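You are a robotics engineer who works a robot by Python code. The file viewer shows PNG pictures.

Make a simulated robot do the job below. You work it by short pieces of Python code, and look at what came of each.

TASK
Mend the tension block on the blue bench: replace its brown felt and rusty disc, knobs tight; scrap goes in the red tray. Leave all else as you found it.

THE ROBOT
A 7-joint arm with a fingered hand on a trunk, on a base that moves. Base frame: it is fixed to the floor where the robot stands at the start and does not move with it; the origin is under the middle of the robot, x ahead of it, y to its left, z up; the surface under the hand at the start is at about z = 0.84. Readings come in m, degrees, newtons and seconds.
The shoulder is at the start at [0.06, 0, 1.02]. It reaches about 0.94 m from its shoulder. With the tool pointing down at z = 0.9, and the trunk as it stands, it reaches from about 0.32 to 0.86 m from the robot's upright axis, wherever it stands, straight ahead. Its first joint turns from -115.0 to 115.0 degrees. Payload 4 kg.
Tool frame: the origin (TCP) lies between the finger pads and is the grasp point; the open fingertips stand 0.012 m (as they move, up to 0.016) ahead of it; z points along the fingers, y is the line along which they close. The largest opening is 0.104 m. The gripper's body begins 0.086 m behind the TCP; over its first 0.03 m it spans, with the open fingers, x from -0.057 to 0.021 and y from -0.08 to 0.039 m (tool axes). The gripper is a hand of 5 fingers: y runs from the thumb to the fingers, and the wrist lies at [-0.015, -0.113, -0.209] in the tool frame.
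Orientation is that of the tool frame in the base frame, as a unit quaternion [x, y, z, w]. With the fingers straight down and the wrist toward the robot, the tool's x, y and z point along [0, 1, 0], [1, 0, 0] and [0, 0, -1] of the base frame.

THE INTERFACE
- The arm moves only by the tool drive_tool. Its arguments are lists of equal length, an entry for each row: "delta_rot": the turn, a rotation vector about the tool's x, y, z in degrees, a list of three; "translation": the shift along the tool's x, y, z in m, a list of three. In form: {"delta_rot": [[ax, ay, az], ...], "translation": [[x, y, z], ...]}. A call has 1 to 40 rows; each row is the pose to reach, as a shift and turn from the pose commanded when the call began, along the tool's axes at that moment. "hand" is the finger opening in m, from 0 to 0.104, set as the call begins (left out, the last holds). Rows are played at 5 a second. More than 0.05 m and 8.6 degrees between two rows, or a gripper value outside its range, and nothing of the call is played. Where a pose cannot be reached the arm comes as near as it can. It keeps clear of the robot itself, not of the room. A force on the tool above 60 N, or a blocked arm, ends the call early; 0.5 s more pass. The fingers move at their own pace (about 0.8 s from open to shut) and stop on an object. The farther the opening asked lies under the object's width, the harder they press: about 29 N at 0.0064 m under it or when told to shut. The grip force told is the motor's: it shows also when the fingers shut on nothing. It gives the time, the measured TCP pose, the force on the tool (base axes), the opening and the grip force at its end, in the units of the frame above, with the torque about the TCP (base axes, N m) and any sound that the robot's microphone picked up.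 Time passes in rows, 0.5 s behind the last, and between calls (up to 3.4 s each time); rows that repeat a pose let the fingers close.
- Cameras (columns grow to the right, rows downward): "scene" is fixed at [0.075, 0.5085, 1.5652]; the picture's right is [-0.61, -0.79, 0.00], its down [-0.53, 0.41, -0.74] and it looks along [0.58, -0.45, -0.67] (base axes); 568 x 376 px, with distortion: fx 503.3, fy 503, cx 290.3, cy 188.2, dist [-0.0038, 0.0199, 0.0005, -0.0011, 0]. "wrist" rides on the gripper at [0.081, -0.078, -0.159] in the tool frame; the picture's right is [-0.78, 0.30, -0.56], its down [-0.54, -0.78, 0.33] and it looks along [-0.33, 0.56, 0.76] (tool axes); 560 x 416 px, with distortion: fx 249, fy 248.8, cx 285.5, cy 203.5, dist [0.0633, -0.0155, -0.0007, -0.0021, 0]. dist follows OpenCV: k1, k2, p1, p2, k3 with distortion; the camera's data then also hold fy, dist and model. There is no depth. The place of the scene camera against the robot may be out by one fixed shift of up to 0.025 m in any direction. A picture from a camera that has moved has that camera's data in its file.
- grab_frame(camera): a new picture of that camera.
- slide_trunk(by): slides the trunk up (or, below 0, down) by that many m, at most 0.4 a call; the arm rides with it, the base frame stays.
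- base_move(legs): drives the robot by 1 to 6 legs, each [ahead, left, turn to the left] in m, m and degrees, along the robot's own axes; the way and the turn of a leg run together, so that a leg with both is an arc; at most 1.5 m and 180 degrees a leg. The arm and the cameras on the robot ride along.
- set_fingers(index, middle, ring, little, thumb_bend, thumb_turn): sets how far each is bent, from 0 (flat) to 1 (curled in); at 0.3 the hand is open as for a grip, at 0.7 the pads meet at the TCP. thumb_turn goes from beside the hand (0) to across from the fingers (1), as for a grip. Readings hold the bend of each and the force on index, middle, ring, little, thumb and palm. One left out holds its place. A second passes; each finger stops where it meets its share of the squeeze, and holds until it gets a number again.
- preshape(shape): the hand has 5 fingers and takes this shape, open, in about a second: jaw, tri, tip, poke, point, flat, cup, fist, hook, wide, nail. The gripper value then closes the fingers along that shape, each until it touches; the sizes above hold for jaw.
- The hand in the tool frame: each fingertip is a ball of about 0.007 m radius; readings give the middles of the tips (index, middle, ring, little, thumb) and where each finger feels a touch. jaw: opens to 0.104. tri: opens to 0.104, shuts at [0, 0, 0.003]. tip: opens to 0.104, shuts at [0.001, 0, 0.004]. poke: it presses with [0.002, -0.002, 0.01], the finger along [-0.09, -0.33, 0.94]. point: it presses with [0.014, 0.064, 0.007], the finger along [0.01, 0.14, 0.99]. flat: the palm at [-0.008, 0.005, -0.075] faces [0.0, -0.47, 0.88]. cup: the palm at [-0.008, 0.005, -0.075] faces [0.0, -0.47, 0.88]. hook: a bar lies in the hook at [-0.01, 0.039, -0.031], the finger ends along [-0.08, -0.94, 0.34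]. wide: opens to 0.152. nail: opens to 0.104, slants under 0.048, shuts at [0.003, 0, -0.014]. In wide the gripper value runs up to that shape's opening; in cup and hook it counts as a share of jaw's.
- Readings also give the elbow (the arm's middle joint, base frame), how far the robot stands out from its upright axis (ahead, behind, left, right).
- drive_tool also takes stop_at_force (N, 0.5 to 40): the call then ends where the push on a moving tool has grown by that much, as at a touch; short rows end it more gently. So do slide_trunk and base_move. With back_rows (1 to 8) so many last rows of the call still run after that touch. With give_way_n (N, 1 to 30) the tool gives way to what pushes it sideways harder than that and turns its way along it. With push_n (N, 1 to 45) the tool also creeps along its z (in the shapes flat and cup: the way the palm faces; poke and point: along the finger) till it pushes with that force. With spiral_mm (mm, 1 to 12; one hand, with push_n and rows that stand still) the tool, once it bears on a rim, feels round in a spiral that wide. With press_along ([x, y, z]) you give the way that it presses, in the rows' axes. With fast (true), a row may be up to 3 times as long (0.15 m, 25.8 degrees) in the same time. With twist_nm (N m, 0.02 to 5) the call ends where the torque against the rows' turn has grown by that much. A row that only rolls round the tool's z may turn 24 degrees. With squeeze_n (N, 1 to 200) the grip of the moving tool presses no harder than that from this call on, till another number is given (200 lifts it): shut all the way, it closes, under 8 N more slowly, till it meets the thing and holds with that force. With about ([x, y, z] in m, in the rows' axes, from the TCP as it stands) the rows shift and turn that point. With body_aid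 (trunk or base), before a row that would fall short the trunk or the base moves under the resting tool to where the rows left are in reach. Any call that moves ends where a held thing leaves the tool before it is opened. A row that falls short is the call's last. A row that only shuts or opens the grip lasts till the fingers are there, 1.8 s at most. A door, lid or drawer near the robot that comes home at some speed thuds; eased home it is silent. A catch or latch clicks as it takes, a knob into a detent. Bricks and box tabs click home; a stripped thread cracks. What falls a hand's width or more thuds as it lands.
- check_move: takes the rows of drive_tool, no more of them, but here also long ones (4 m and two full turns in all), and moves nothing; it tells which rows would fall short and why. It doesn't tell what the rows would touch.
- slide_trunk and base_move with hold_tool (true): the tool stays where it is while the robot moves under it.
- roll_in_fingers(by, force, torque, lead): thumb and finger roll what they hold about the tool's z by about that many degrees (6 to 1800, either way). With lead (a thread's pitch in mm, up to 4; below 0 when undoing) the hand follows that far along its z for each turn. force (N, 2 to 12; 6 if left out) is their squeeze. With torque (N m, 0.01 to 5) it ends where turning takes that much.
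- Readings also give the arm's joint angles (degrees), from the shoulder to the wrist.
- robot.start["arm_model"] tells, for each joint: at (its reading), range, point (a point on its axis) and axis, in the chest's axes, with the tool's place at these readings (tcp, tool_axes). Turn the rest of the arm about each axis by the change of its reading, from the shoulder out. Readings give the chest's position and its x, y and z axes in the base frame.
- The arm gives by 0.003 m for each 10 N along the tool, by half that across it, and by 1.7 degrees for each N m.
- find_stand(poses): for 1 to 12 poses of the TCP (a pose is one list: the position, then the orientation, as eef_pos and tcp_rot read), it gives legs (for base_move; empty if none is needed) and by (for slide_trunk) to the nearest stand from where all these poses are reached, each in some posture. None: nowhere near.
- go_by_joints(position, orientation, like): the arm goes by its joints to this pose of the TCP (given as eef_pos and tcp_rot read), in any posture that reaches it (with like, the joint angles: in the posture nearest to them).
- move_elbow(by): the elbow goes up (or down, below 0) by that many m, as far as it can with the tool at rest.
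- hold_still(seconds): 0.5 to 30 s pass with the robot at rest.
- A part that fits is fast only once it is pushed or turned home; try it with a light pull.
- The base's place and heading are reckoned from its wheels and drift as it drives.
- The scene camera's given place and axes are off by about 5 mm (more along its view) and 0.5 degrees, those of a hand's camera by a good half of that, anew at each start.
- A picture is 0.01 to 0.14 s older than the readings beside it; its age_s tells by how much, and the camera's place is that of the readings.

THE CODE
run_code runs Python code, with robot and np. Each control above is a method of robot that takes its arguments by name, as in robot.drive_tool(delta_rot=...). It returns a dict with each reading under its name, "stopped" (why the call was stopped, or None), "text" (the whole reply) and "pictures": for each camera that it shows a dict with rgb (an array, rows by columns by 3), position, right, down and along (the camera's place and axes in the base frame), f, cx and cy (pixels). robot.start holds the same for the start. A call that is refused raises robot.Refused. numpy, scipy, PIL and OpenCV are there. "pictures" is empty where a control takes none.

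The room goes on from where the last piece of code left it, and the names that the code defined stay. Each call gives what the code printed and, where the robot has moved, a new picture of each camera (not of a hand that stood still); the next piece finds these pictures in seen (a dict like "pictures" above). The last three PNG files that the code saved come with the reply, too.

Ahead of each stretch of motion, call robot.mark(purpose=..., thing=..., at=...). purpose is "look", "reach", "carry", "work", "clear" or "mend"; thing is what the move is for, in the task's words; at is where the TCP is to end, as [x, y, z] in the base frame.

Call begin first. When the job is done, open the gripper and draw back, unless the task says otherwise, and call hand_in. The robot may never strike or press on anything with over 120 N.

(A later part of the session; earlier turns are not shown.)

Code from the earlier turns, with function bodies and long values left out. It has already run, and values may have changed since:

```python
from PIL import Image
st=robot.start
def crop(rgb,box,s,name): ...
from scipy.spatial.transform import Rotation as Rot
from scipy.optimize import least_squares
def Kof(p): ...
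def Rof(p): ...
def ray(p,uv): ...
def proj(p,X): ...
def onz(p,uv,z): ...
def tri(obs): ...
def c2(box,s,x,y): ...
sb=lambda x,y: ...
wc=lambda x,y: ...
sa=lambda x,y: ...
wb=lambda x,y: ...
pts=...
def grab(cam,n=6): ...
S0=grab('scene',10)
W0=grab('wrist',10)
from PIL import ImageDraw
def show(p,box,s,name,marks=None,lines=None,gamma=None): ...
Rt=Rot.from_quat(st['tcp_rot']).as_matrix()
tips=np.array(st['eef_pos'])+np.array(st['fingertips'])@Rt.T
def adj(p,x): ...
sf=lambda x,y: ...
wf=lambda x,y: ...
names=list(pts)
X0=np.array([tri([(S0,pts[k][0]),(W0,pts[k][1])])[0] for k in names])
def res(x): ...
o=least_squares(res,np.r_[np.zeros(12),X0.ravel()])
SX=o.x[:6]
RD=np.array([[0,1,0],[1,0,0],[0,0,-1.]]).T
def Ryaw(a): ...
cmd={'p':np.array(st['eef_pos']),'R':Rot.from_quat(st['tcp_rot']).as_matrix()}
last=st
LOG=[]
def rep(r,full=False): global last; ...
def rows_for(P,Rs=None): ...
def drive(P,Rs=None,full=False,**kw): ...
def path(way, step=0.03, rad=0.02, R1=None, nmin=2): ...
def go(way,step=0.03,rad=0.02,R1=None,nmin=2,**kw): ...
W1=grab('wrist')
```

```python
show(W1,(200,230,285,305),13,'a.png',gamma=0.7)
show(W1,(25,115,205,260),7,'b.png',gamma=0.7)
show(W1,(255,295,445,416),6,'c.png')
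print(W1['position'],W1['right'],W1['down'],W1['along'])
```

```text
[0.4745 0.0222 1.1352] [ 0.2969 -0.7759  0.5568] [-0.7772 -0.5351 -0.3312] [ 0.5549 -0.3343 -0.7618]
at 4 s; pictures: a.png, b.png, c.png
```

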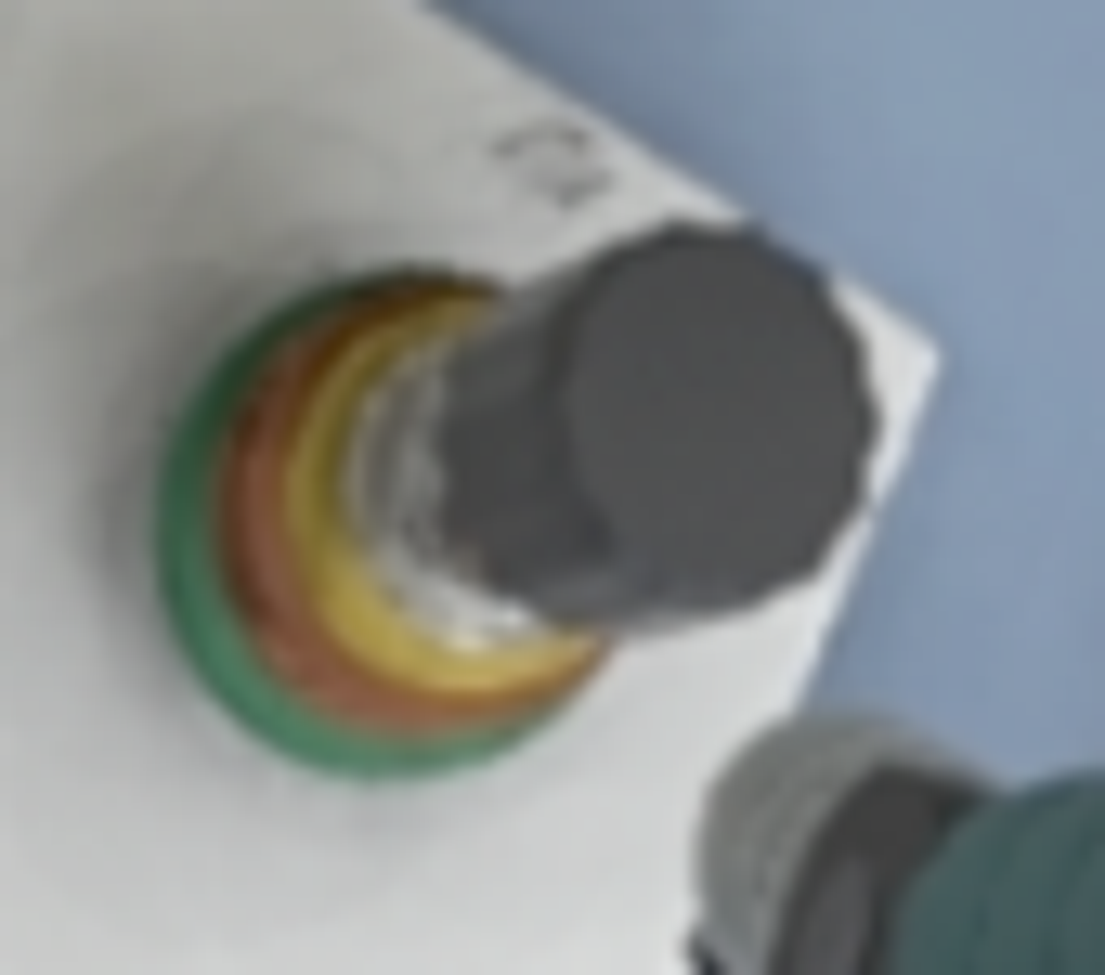

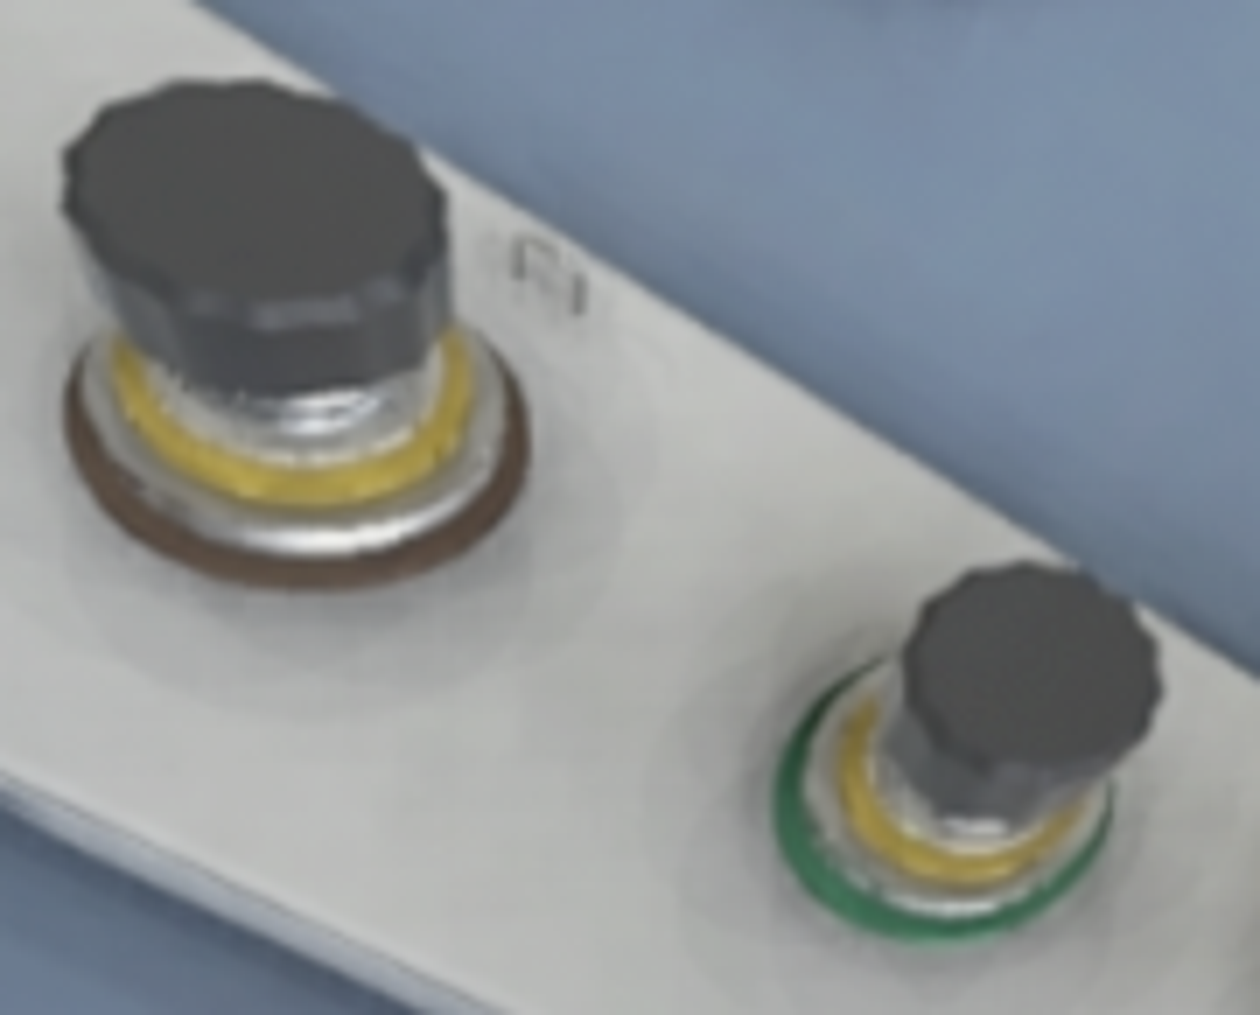

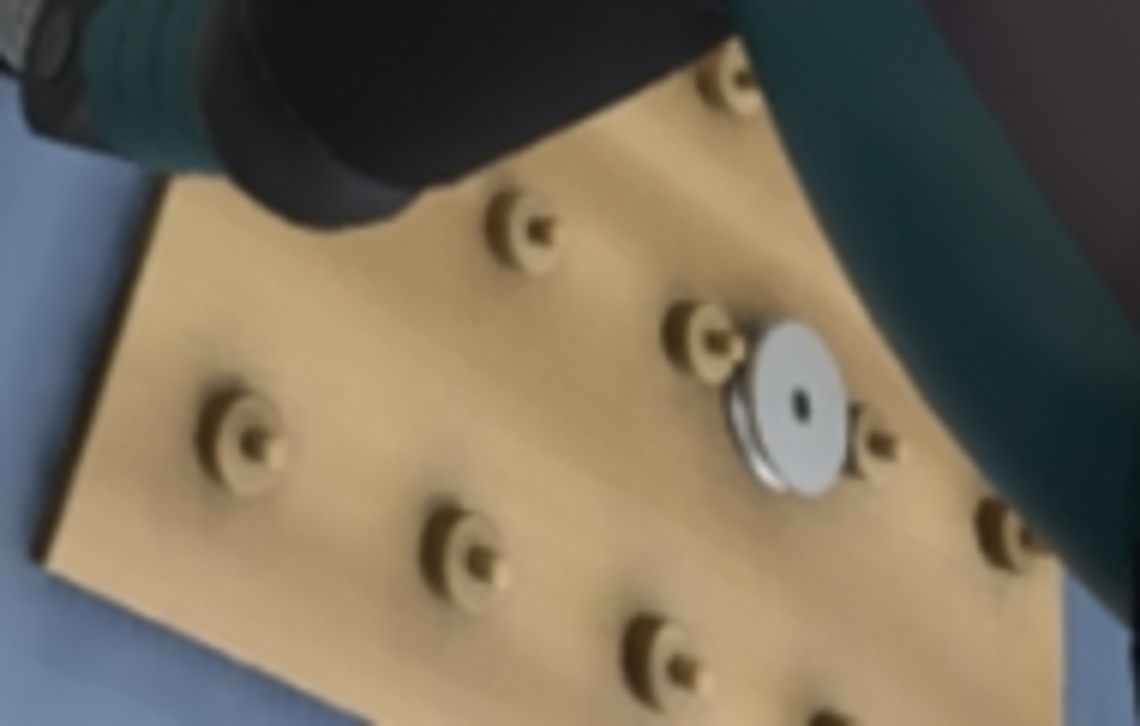

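```python
from scipy.ndimage import map_coordinates, gaussian_filter
def adjc(p,x):
    # correction in the camera's own axes (fixed on its mount)
    q=dict(p); R=Rof(p); q['position']=np.array(p['position'])+R.T@x[:3]
    R2=Rot.from_rotvec(x[3:6]).as_matrix()@R
    q['right'],q['down'],q['along']=R2; return q
def circ(c,r,a): return np.c_[c[0]+r*np.cos(a),c[1]+r*np.sin(a),np.full(len(a),c[2])]
def edges(p,c,r,a,w=2.0,chan=None,sign=0,thr=4):
    # subpixel edge points along the normals of a projected circle
    img=p['f32'] if 'f32' in p else p['rgb'].astype(float)
    uv=proj(p,circ(c,r,a)); t=proj(p,circ(c,r,a+1e-3))-uv; t/=np.linalg.norm(t,axis=1)[:,None]
    n=np.c_[t[:,1],-t[:,0]]; out=proj(p,circ(c,r*1.05,a))-uv; n*=np.sign((n*out).sum(1))[:,None]
    s=np.arange(-w-1,w+1.01,0.1); E=[]
    for u,nn in zip(uv,n):
        q=u+s[:,None]*nn; v=np.array([map_coordinates(img[...,k],[q[:,1],q[:,0]],order=3,mode='nearest',prefilter=False) for k in range(3)]).T
        d=(v[10:]-v[:-10]); sm=(s[10:]+s[:-10])/2
        g=np.linalg.norm(d,axis=1) if chan is None else (d@np.array(chan))*sign
        i=np.argmax(g)
        if 0<i<len(g)-1 and g[i]>thr: E.append(u+sm[i]*nn)
    return np.array(E).reshape(-1,2)
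def cres(p,E,c,r):
    # pixel distance from edge points to the projected circle
    a=np.linspace(0,2*np.pi,181); C=proj(p,circ(c,r,a)); A=C[:-1];B=C[1:]
    d=E[:,None]-A[None]; ab=(B-A); t=np.clip((d*ab).sum(2)/(ab**2).sum(1),0,1); D=np.linalg.norm(d-t[...,None]*ab,axis=2); i=D.argmin(1)
    dd=d[np.arange(len(E)),i]; return (dd[:,0]*ab[i,1]-dd[:,1]*ab[i,0])/np.linalg.norm(ab[i],axis=1)
A=lambda a,b,n=None:np.radians(np.linspace(a,b,n or int(abs(b-a)/8)+1))
def cl(p,c,r): return proj(p,circ(c,r,A(0,360)))
w1a=lambda x,y:c2((200,230),13,x,y); w1b=lambda x,y:c2((25,115),7,x,y); w1c=lambda x,y:c2((255,295),6,x,y)
sc=lambda x,y:c2((410,110),14,x,y)
OBS={k:[('S',S0,v[0]),('W',W0,v[1])] for k,v in pts.items()}
OBS['k2'].append(('W',W1,w1b(255,190))); OBS['k3'].append(('W',W1,w1b(1033,672))); OBS['k4'].append(('W',W1,w1a(712,425)))
OBS['bFL'].append(('W',W1,w1c(46,565))); OBS['p00'].append(('W',W1,w1c(272,452))); OBS['p01'].append(('W',W1,w1c(496,573)))
OBS['blockBR']=[('W',W0,wc(1060,745)),('W',W1,w1a(942,352))]
OBS['silver']=[('S',S0,sc(737,513)),('W',W1,w1c(801,405))]
OBS['p11']=[('S',S0,sa(531,418)),('W',W0,wb(433,501)),('W',W1,w1c(553,235))]
OBS['p12']=[('S',S0,sa(646,358)),('W',W0,wb(563,586)),('W',W1,w1c(732,348))]
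OBS['p13']=[('S',S0,sa(759,298)),('W',W1,w1c(894,448))]
OBS['p02']=[('S',S0,sa(778,448)),('W',W1,w1c(698,680))]
del OBS['green']
tipobs=[('S',S0,tips[0],sf(226,457),0.8),('S',S0,tips[4],sf(718,692),0.8)]+[('W',W0,tips[i],uv,1.5) for i,uv in enumerate([wf(368,213),wf(438,267),wf(518,303)])]
def tipsof(r): return np.array(r['eef_pos'])+np.array(r['fingertips'])@Rot.from_quat(r['tcp_rot']).as_matrix().T
tipobs.append(('W',W1,tipsof(last)[0],c2((180,130),5,549,452),0.7))
def bundle():
    global SX,WX,PT
    names=list(OBS); X0=np.array([tri([(p,uv) for _,p,uv in OBS[k]])[0] for k in names])
    def res(x):
        cam=lambda t,p: adj(p,x[:6]) if t=='S' else adjc(p,x[6:12]); X=x[12:].reshape(-1,3); r=[]
        for k,Xk in zip(names,X):
            for t,p,uv in OBS[k]: r+=list((proj(cam(t,p),Xk)[0]-uv)/0.5)
        for t,p,Xk,uv,s in tipobs: r+=list((proj(cam(t,p),Xk)[0]-uv)/s)
        r+=list(x[:3]/0.015)+list(x[3:6]/0.006)+list(x[6:9]/0.002)+list(x[9:12]/0.004)
        g=lambda k:X[names.index(k)]
        for grp in([k for k in names if k[0]=='k'],['bFL','bBL','bFR'],[k for k in names if k[0]=='p'],['blockFR','blockBR']):
            z=np.array([g(k)[2] for k in grp]); r+=list((z-z.mean())/0.0005)
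        return np.array(r)
    o=least_squares(res,np.r_[np.zeros(12),X0.ravel()],loss='soft_l1'); print(o.cost,o.x[:6],o.x[6:12]); SX=o.x[:6];WX=o.x[6:12]
    PT=dict(zip(names,o.x[12:].reshape(-1,3)))
    for k in PT: print(k,PT[k])
bundle()
```

```text
16.280796608895127 [-0.0014  0.0014 -0.0141  0.0042 -0.0004  0.0009] [ 0.0011 -0.0002  0.0012 -0.0059  0.001  -0.0001]
k2 [0.5606 0.1021 0.9327]
k3 [0.5561 0.0215 0.9326]
k4 [ 0.5515 -0.059   0.9326]
blockFR [ 0.5059 -0.1006  0.8634]
bFL [ 0.468  -0.1569  0.8466]
bBL [ 0.7142 -0.1694  0.8467]
bFR [ 0.4528 -0.4575  0.8466]
p00 [ 0.4957 -0.1871  0.8627]
p10 [ 0.5579 -0.1911  0.8626]
p20 [ 0.6211 -0.194   0.8627]
p30 [ 0.6821 -0.1971  0.8626]
p01 [ 0.4926 -0.2473  0.8626]
p04 [ 0.4821 -0.4254  0.8627]
blockBR [ 0.5947 -0.1063  0.8633]
silver [ 0.5501 -0.3453  0.8554]
p11 [ 0.5546 -0.2496  0.8627]
p12 [ 0.5517 -0.3105  0.8626]
p13 [ 0.5497 -0.3712  0.8626]
p02 [ 0.4898 -0.307   0.8627]
at 4 s; pictures: none, as the robot has not moved
```

```python
Wc=lambda p:adjc(p,WX); Sc=lambda p:adj(p,SX)
def fitc(items,x0,free=(0,1,2,3),it=3,verbose=True):
    # items: (cam, angles, kwargs); x=(cx,cy,cz,r)
    x=np.array(x0,float); free=list(free)
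    for i in range(it):
        Es=[edges(p,x[:3],x[3],a,**{**kw,'w':kw.get('w',2.0) if i==0 else 1.0}) for p,a,kw in items]
        def f(y):
            z=x.copy(); z[free]=y
            return np.concatenate([cres(p,E,z[:3],z[3]) for (p,_,_),E in zip(items,Es) if len(E)])
        o=least_squares(f,x[free],loss='soft_l1',f_scale=0.3,x_scale=1e-3); x[free]=o.x
    if verbose: print(x,'n',[len(E) for E in Es],'rms',np.sqrt(np.mean(o.fun**2)).round(2))
    return x,Es
def facing(p,c): d=np.array(p['position'])[:2]-np.array(c)[:2]; return np.degrees(np.arctan2(d[1],d[0]))
def near(p,c,h=80): a=facing(p,c); return A(a-h,a+h)
def far(p,c,h=80): a=facing(p,c)+180; return A(a-h,a+h)
cams=[Wc(W0),Wc(W1),Sc(S0)]
for k in('k2','k3','k4'):
    c=PT[k]; print(k)
    x,Es=fitc([(p,far(p,c,85),{}) for p in cams],[*c,0.012])
    x,Es=fitc([(p,near(p,c,100),dict(w=2.5)) for p in cams],[c[0],c[1],0.875,0.0185])
c=PT['k2']; model=[(0.9326,0.012),(0.914,0.012),(0.875,0.019),(0.879,0.019),(0.887,0.016),(0.892,0.0135)]
for p,box,s,n in[(cams[1],(25,115,115,205),12,'a.png'),(cams[2],(280,190,330,245),20,'b.png')]:
    show(p,box,s,n,lines=[proj(p,circ([c[0],c[1],z],r,near(p,c,100))) for z,r in model],gamma=0.7)
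show(cams[2],(280,190,330,245),20,'c.png',gamma=0.7)
```

```text
k2
[0.5604 0.1013 0.9319 0.0133] n [22, 22, 22] rms 0.3
[0.5606 0.1015 0.8775 0.0202] n [26, 26, 26] rms 0.25
k3
[0.5566 0.0211 0.9316 0.0133] n [22, 22, 22] rms 0.24
[0.5569 0.0212 0.8765 0.0201] n [26, 24, 26] rms 0.22
k4
[ 0.5527 -0.0592  0.932   0.013 ] n [22, 22, 21] rms 0.21
[ 0.5528 -0.0592  0.8764  0.0201] n [25, 26, 26] rms 0.22
at 4 s; pictures: a.png, b.png, c.png
```

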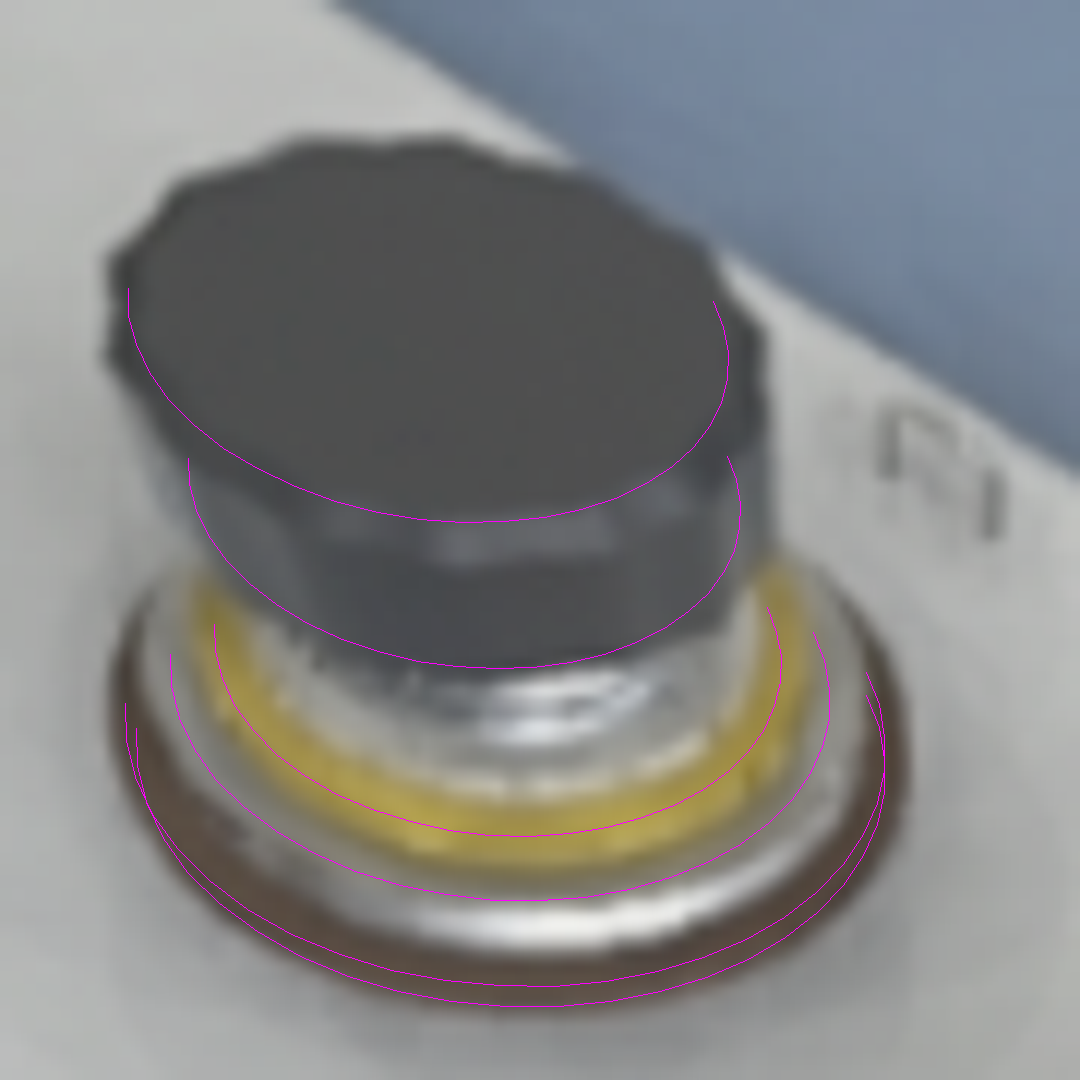

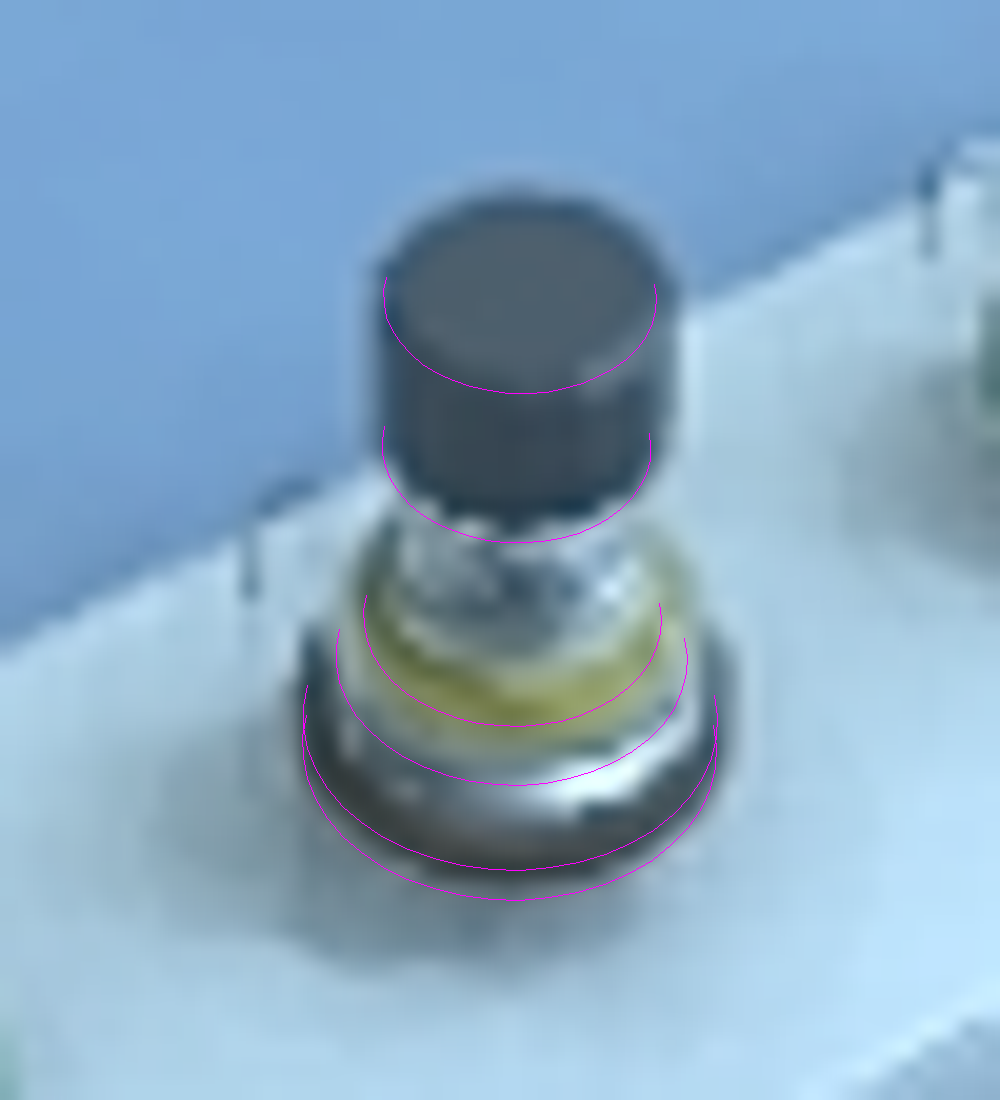

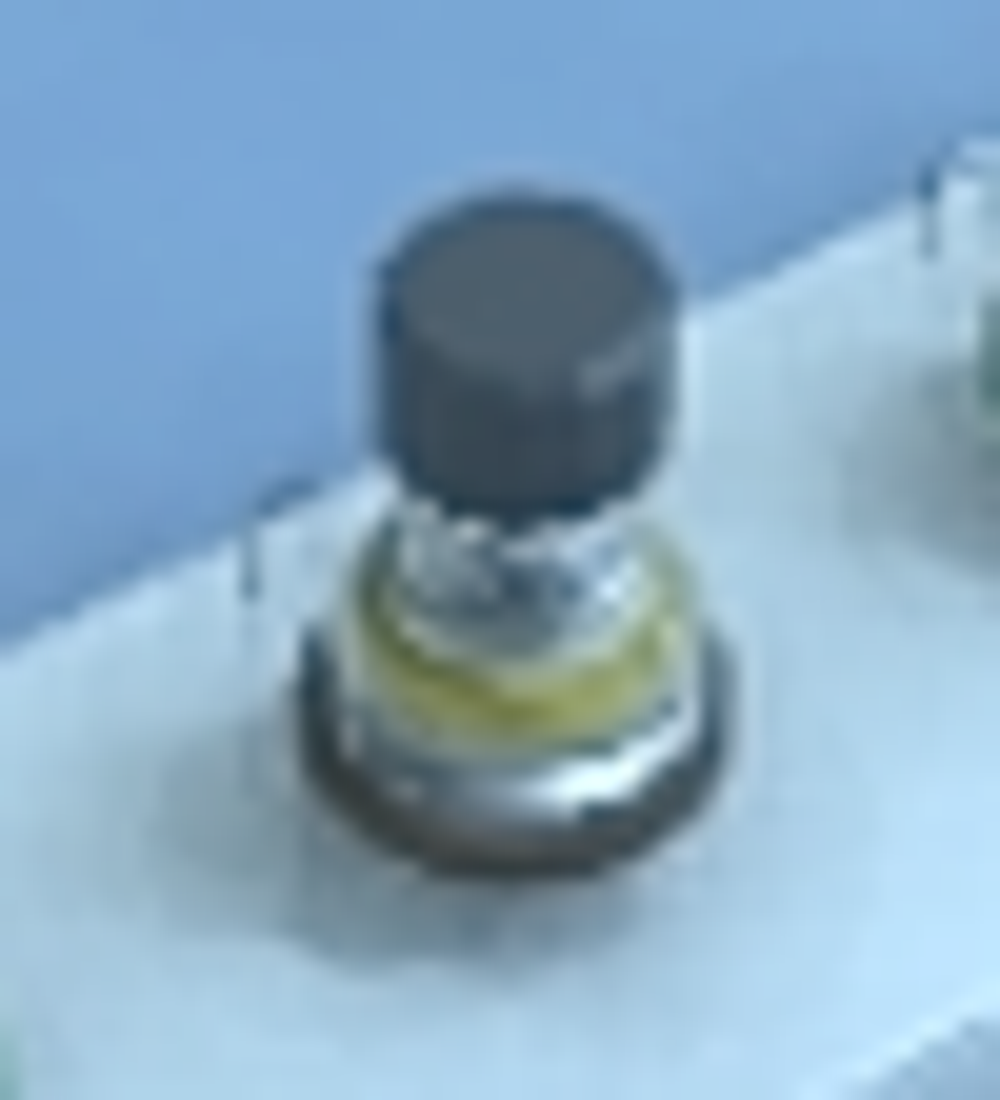

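```python
P4=np.array([0.5527,-0.0592]); P2=np.array([0.5605,0.1014])
robot.mark(purpose='reach',thing='knob of post 4',at=[0.5533,-0.0591,0.927])
r=go([[P4[0]+0.0007,P4[1]+0.0001,0.927]],step=0.02,hand=0.038)
W2=grab('wrist'); S2=grab('scene'); r2=r
print(r['chest position'],r['robot x, y, heading'])
p=Wc(W2)
x,_=fitc([(p,far(p,[*P4,0],60),{})],[*P4,0.932,0.0131],free=(0,1))
x,_=fitc([(p,near(p,[*P4,0],80),{})],[*P4,0.8765,0.0201],free=(0,1))
show(p,(205,195,315,305),9,'a.png',marks=proj(p,tipsof(r)[[0,4]]),lines=[cl(p,[*P4,0.932],0.013),proj(p,circ([*P4,0.8765],0.02,near(p,P4)))],gamma=0.7)
show(Sc(S2),(335,135,415,215),12,'b.png',marks=proj(Sc(S2),tipsof(r)[[0,4]]),gamma=0.7)
```

```text
t 5.4 stop: None pos [0.5518, -0.0582, 0.9259] d_cmd(mm) [-1.6  0.9 -1.1] rot_err [0.08 0.08 0.  ] F [-0.6, -0.3, 1.0] T [0.01, 0.02, -0.03] w 0.0362 g 0.1
   ff [0.0, 0.0, 0.0, 0.0, 0.0, 0.0] idx [0.0007, 0.0257, 0.0044] th [0.0005, -0.0275, 0.0035] {"joints allow a turn about the tool's z of": [190.0, -190.0]}
[0.0028, 0.001, 1.0203] [-0.0011, 0.0012, 0.1]
[ 0.551  -0.0589  0.932   0.0131] n [16] rms 0.19
[ 0.5516 -0.0596  0.8765  0.0201] n [20] rms 0.26
at 5 s; pictures: scene, wrist, a.png, b.png
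```

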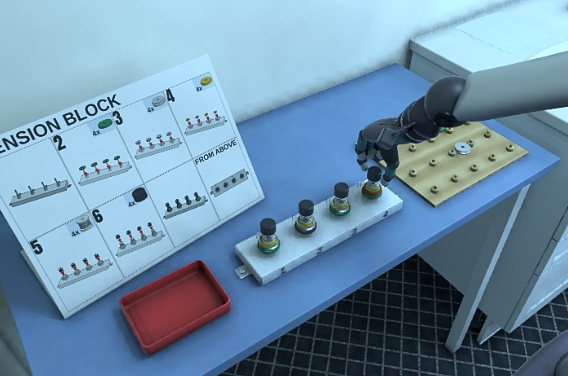

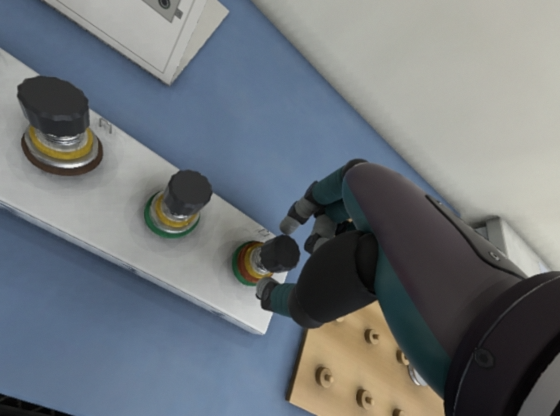

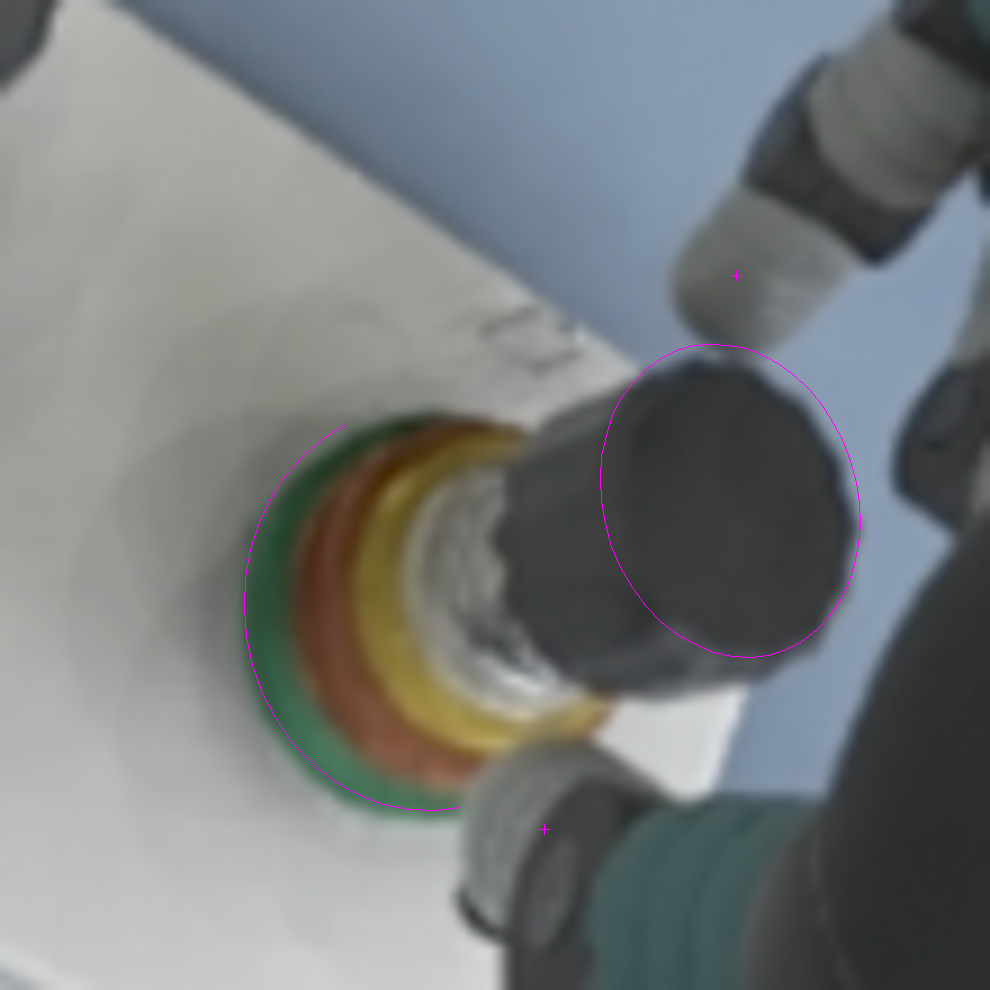

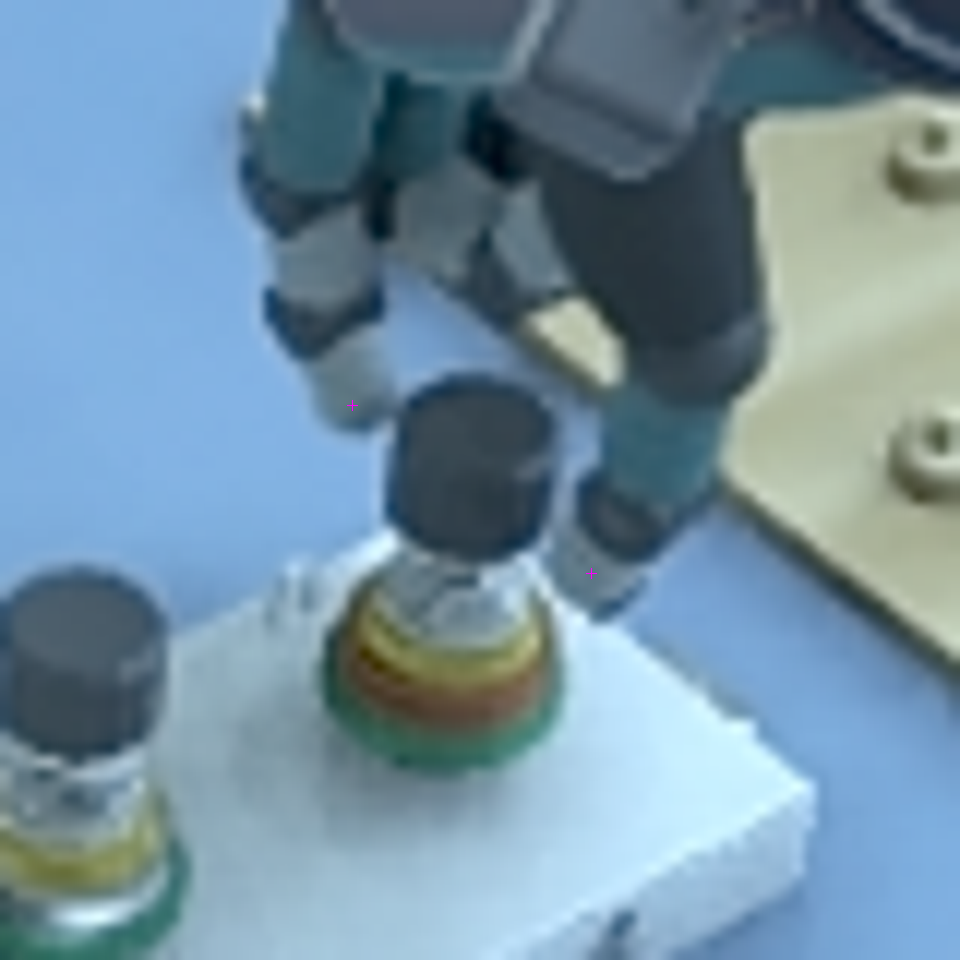

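```python
print(W2['position']-cmd['p'],W2['position']-r2['eef_pos'],W2['right'],W2['down'],W2['along'])
robot.mark(purpose='work',thing='knob of post 4',at=[0.5533,-0.0591,0.933])
r=rep(robot.roll_in_fingers(by=-720,force=8,lead=-1.5),True)
W3=grab('wrist'); S3=grab('scene')
show(Wc(W3),(205,195,315,305),9,'a.png',gamma=0.7)
show(Sc(S3),(335,135,415,215),12,'b.png',gamma=0.7)
```

```text
[-0.0794  0.0817  0.1588] [-0.0778  0.0808  0.1599] [ 0.2988 -0.7758  0.5558] [-0.7773 -0.5357 -0.3297] [ 0.5536 -0.3334 -0.7632]
t 78.0 stop: None pos [0.5534, -0.0598, 0.9274] d_cmd(mm) [ 0.  -0.7  0.4] rot_err [-0.81 -0.16 -0.49] F [-0.3, -1.0, 0.2] T [0.01, -0.05, 0.04] w 0.0276 g 0.0
   ff [0.0, 0.1, 0.0, 0.0, 0.1, 0.0] idx [0.0001, 0.0217, 0.0038] th [-0.0004, -0.0215, 0.0027] {'mean force': [-0.23, 0.31, -0.22], 'fingers rolled': -720.0, 'strokes': 6}
time_s: 78.0
eef_pos: [0.5534, -0.0598, 0.9274]
tcp_rot: [0.71, 0.704, -0.004, 0.006]
contact_force: [-0.3, -1.0, 0.2]
mean force: [-0.23, 0.31, -0.22]
torque: [0.01, -0.05, 0.04]
width: 0.0276
grasp_force: 0.0
shape: tip
bend: [0.58, 0.93, 0.95, 0.96, 0.6, 1.0]
finger forces: [0.0, 0.1, 0.0, 0.0, 0.1, 0.0]
fingertips: [[0.0001, 0.0217, 0.0038], [-0.0085, -0.0042, -0.0487], [-0.0244, -0.0069, -0.0559], [-0.0367, -0.0082, -0.0617], [-0.0004, -0.0215, 0.0027]]
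joint angles: [24.0, 18.3, 15.4, 109.9, 3.3, 15.7, -13.5]
elbow: [0.1586, -0.0462, 1.3501]
trunk travel left (down, up): [-0.598, 0.392]
robot x, y, heading: [-0.0011, 0.0012, 0.1]
stands out: [0.599, 0.276, 0.276, 0.276]
chest position: [0.0004, 0.0005, 1.0184]
chest axes: [[1.0, 0.0, -0.0012], [0.0, 1.0, -0.0003], [0.0012, 0.0003, 1.0]]
fingers rolled: -720.0
strokes: 6
at 78 s; pictures: scene, wrist, a.png, b.png
```

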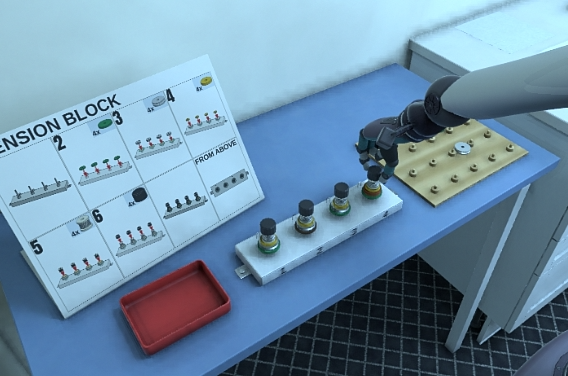

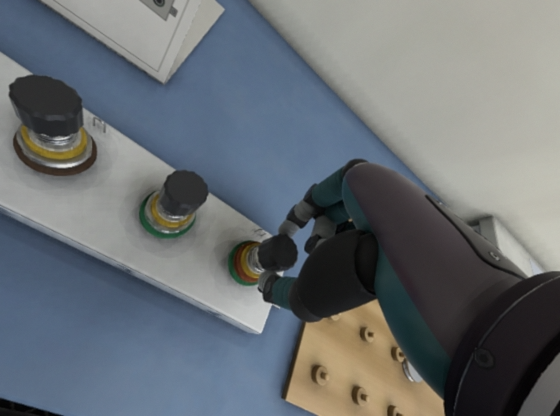

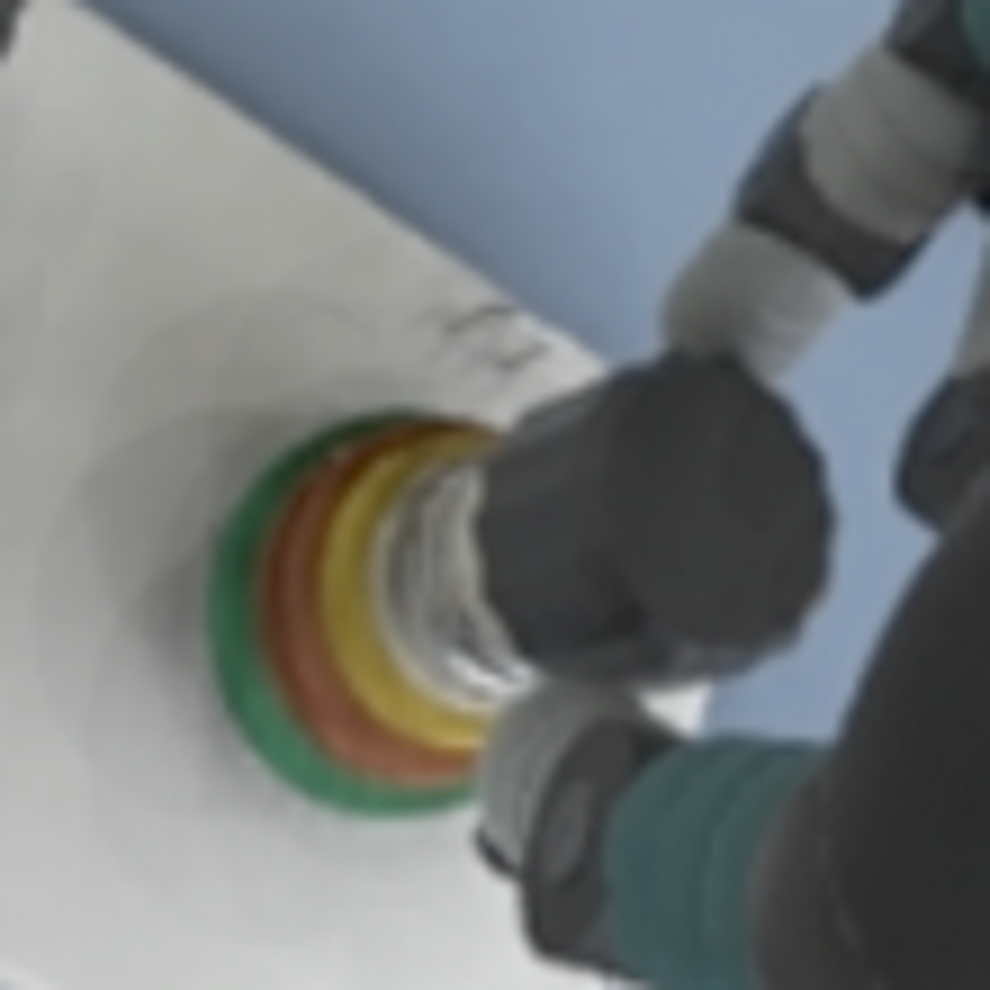

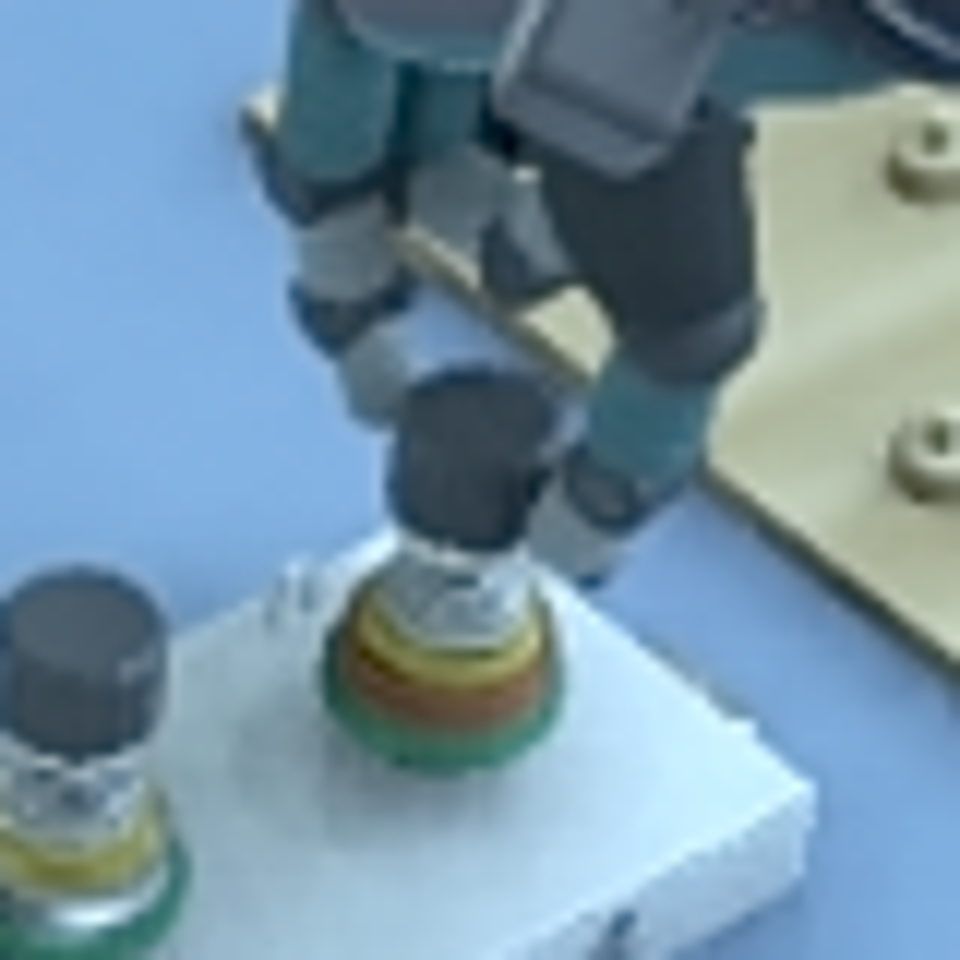

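```python
for Sx in (S2,S3):
    p=Sc(Sx); x,_=fitc([(p,near(p,P4,50),{})],[*P4,0.917,0.0131],free=(2,)); x,_=fitc([(p,far(p,P4,40),{})],[*P4,0.933,0.0131],free=(2,))
def campose(Wp,prior_t=0.001,prior_r=0.003,items=None,verbose=True):
    # refine a wrist picture's pose on fixed circles
    p0=Wc(Wp); x=np.zeros(6)
    for it in range(3):
        p=adj(p0,x); Es=[(edges(p,c,r,(near if side=='n' else far)(p,c,h),w=2.0 if it==0 else 1.0),c,r) for c,r,side,h in items]
        f=lambda y:np.concatenate([cres(adj(p0,y),E,c,r)/0.3 for E,c,r in Es if len(E)]+[y[:3]/prior_t,y[3:]/prior_r])
        o=least_squares(f,x,loss='soft_l1',x_scale=1e-3); x=o.x
    if verbose: print('pose corr',x,'rms',np.sqrt(np.mean(o.fun**2)).round(2))
    return adj(p0,x)
P3=np.array([0.5567,0.0211])
IT=[([*P2,0.8772],0.0201,'n',90),([*P3,0.8765],0.0201,'n',90),([*P4,0.8765],0.0201,'n',60),([*P2,0.932],0.0132,'f',85),([*P3,0.9317],0.0132,'f',85)]
for Wp in (W1,W2,W3):
    p=campose(Wp,items=IT); x,_=fitc([(p,far(p,P4,50),{})],[*P4,0.933,0.0131],free=(2,)); x,_=fitc([(p,near(p,P4,50),{})],[*P4,0.917,0.0131],free=(2,))
```

```text
[ 0.5527 -0.0592  0.9159  0.0131] n [13] rms 0.19
[ 0.5527 -0.0592  0.9326  0.0131] n [11] rms 0.14
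[ 0.5527 -0.0592  0.9178  0.0131] n [13] rms 0.19
[ 0.5527 -0.0592  0.9345  0.0131] n [11] rms 0.12
pose corr [ 0.0005 -0.      0.0004 -0.0002  0.0026 -0.0015] rms 0.87
[ 0.5527 -0.0592  0.9317  0.0131] n [13] rms 0.19
[ 0.5527 -0.0592  0.9146  0.0131] n [12] rms 0.53
pose corr [ 0.0009  0.0007  0.0013 -0.0002  0.     -0.0022] rms 1.05
[ 0.5527 -0.0592  0.9318  0.0131] n [13] rms 0.18
[ 0.5527 -0.0592  0.9153  0.0131] n [13] rms 0.4
pose corr [ 0.0002  0.0003  0.0007  0.0008  0.0018 -0.001 ] rms 1.04
[ 0.5527 -0.0592  0.9339  0.0131] n [13] rms 0.23
[ 0.5527 -0.0592  0.9174  0.0131] n [13] rms 0.3
at 78 s; pictures: none, as the robot has not moved
```

```python
r=rep(robot.roll_in_fingers(by=-1800,force=8,lead=-1.0),True)
W4=grab('wrist'); S4=grab('scene')
show(Wc(W4),(205,195,315,305),9,'a.png',gamma=0.7)
show(Sc(S4),(335,135,415,215),12,'b.png',gamma=0.7)
```

```text
t 146.7 stop: it has come off its thread and is still held pos [0.5514, -0.0584, 0.9369] d_cmd(mm) [-2.   0.7  9.9] rot_err [ -0.72   0.48 169.45] F [0.7, 0.7, 0.3] T [0.0, 0.0, 0.03] w 0.0179 g 7.8
   ff [7.7, 0.0, 0.0, 0.0, 7.8, 0.0] idx [0.0004, 0.0165, 0.004] th [0.0005, -0.0191, 0.0032] {'touch': [[-0.0001, 0.0116, 0.0044], None, None, None, [-0.0003, -0.0142, 0.0027]], 'fingers rolled': -890.0, 'strokes': 6}
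time_s: 146.7
eef_pos: [0.5514, -0.0584, 0.9369]
tcp_rot: [-0.639, 0.769, -0.005, 0.001]
contact_force: [0.7, 0.7, 0.3]
torque: [0.0, 0.0, 0.03]
width: 0.0179
grasp_force: 7.8
shape: tip
bend: [0.61, 1.0, 1.0, 1.0, 0.63, 1.0]
finger forces: [7.7, 0.0, 0.0, 0.0, 7.8, 0.0]
fingertips: [[0.0004, 0.0165, 0.004], [-0.0078, -0.0025, -0.0573], [-0.0245, -0.0039, -0.0661], [-0.0375, -0.0061, -0.0709], [0.0005, -0.0191, 0.0032]]
touch: [[-0.0001, 0.0116, 0.0044], -, -, -, [-0.0003, -0.0142, 0.0027]]
joint angles: [27.6, 58.6, 50.5, 55.4, -27.1, 114.9, -154.9]
elbow: [0.3248, -0.1405, 1.2019]
trunk travel left (down, up): [-0.598, 0.392]
robot x, y, heading: [-0.0011, 0.0012, 0.1]
stands out: [0.725, 0.276, 0.276, 0.276]
chest position: [0.0016, 0.0007, 1.0178]
chest axes: [[1.0, 0.0, -0.002], [0.0, 1.0, -0.0001], [0.002, 0.0001, 1.0]]
fingers rolled: -890.0
strokes: 6
stopped: it has come off its thread and is still held
at 147 s; pictures: scene, wrist, a.png, b.png
```

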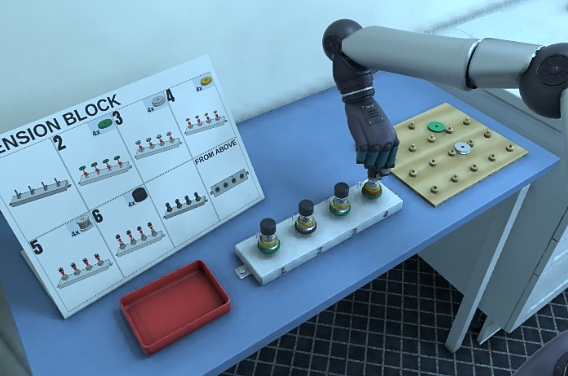

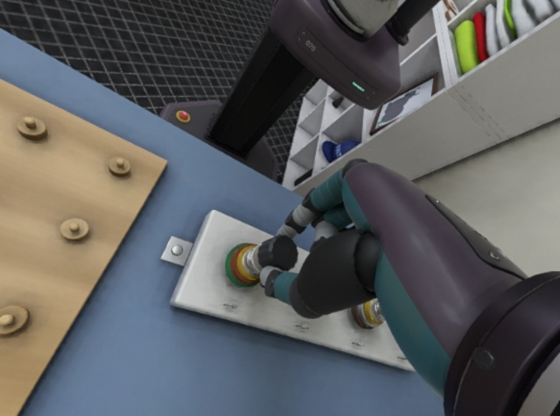

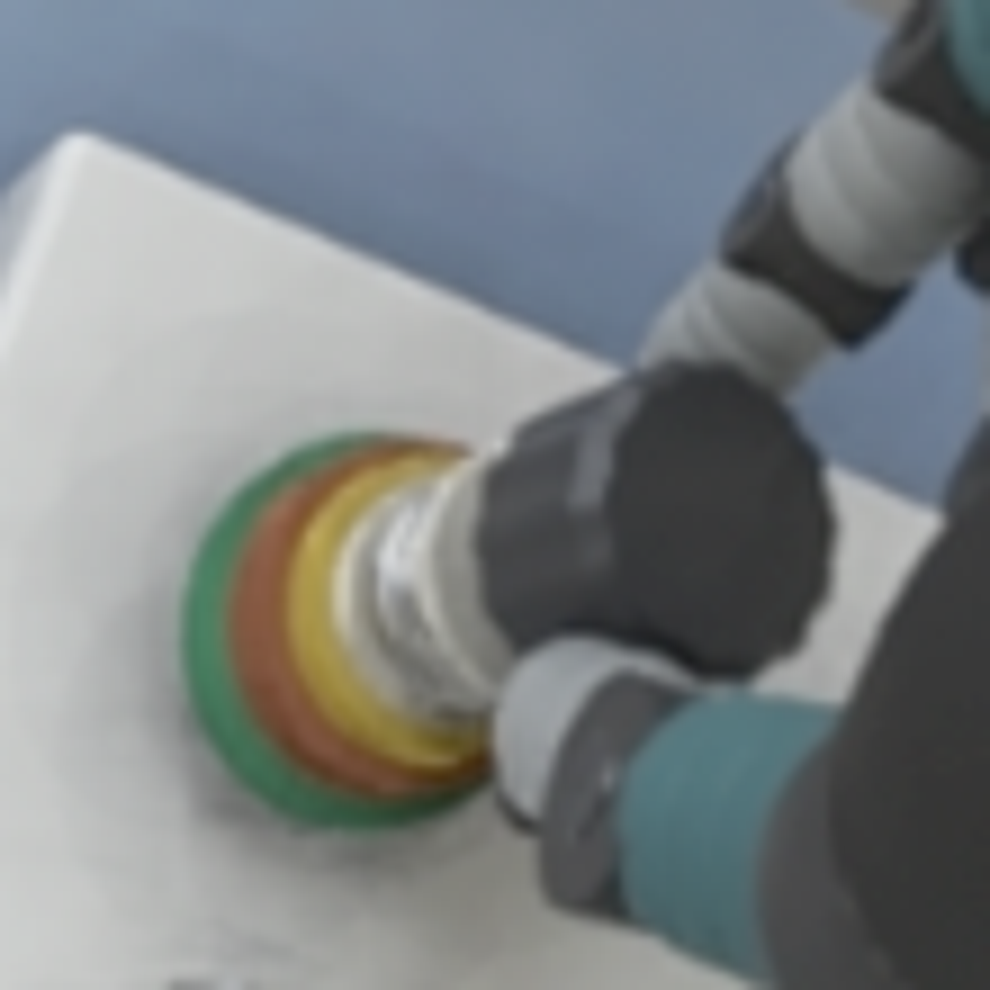

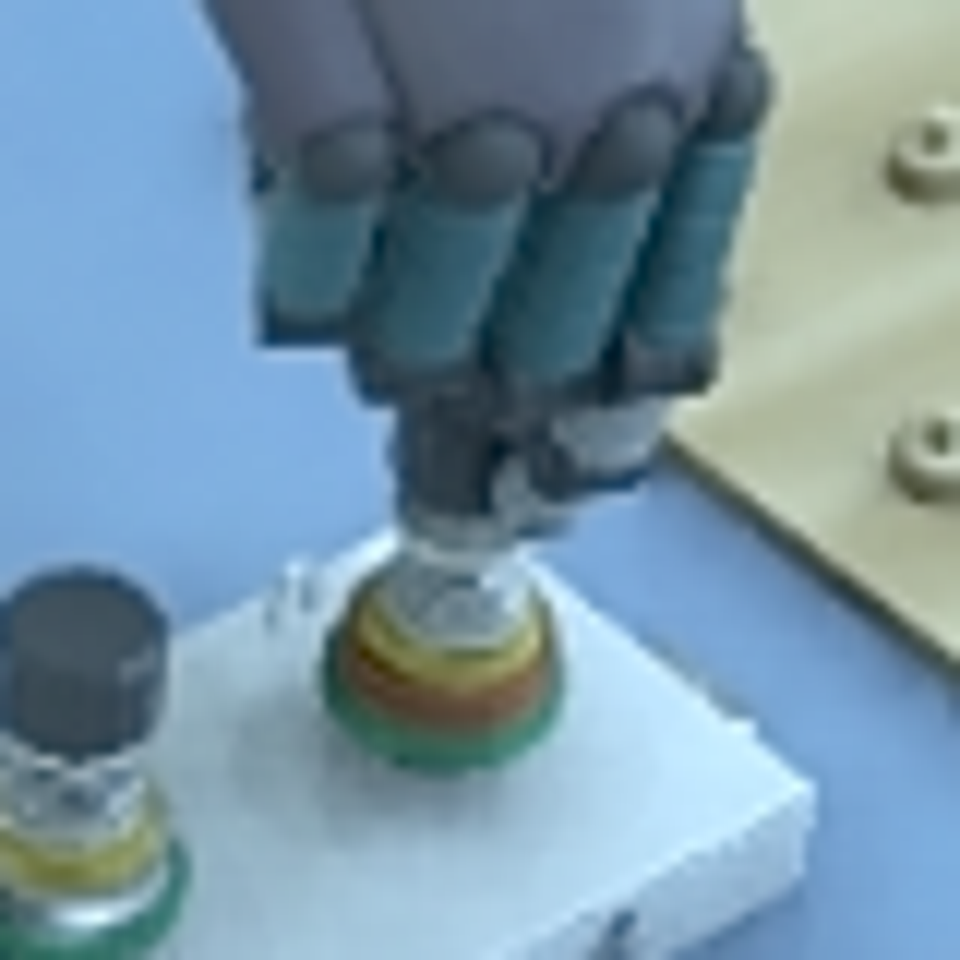

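```python
r4=r
print(W4['position'],[robot.grab_frame(camera='wrist')['pictures']['wrist']['position'] for i in range(2)] if 'pictures' in robot.grab_frame(camera='wrist') else '')
p=Wc(W4)
pegs={k:PT[k][:2].copy() for k in PT if k[0]=='p'}
L=[cl(p,[*pegs[k],0.8546],0.008) for k in('p00','p10','p20','p01')]
show(p,(0,100,150,350),5,'a.png',lines=L,marks=proj(p,[PT[k] for k in('p00','p10','p20','p01')]))
show(p,(0,295,45,345),20,'b.png')
show(p,(10,105,60,150),20,'c.png')
```

```text
[ 0.6129 -0.1519  1.0971] [array([ 0.6129, -0.1519,  1.0971]), array([ 0.6129, -0.1519,  1.0971])]
at 147 s; pictures: a.png, b.png, c.png
```

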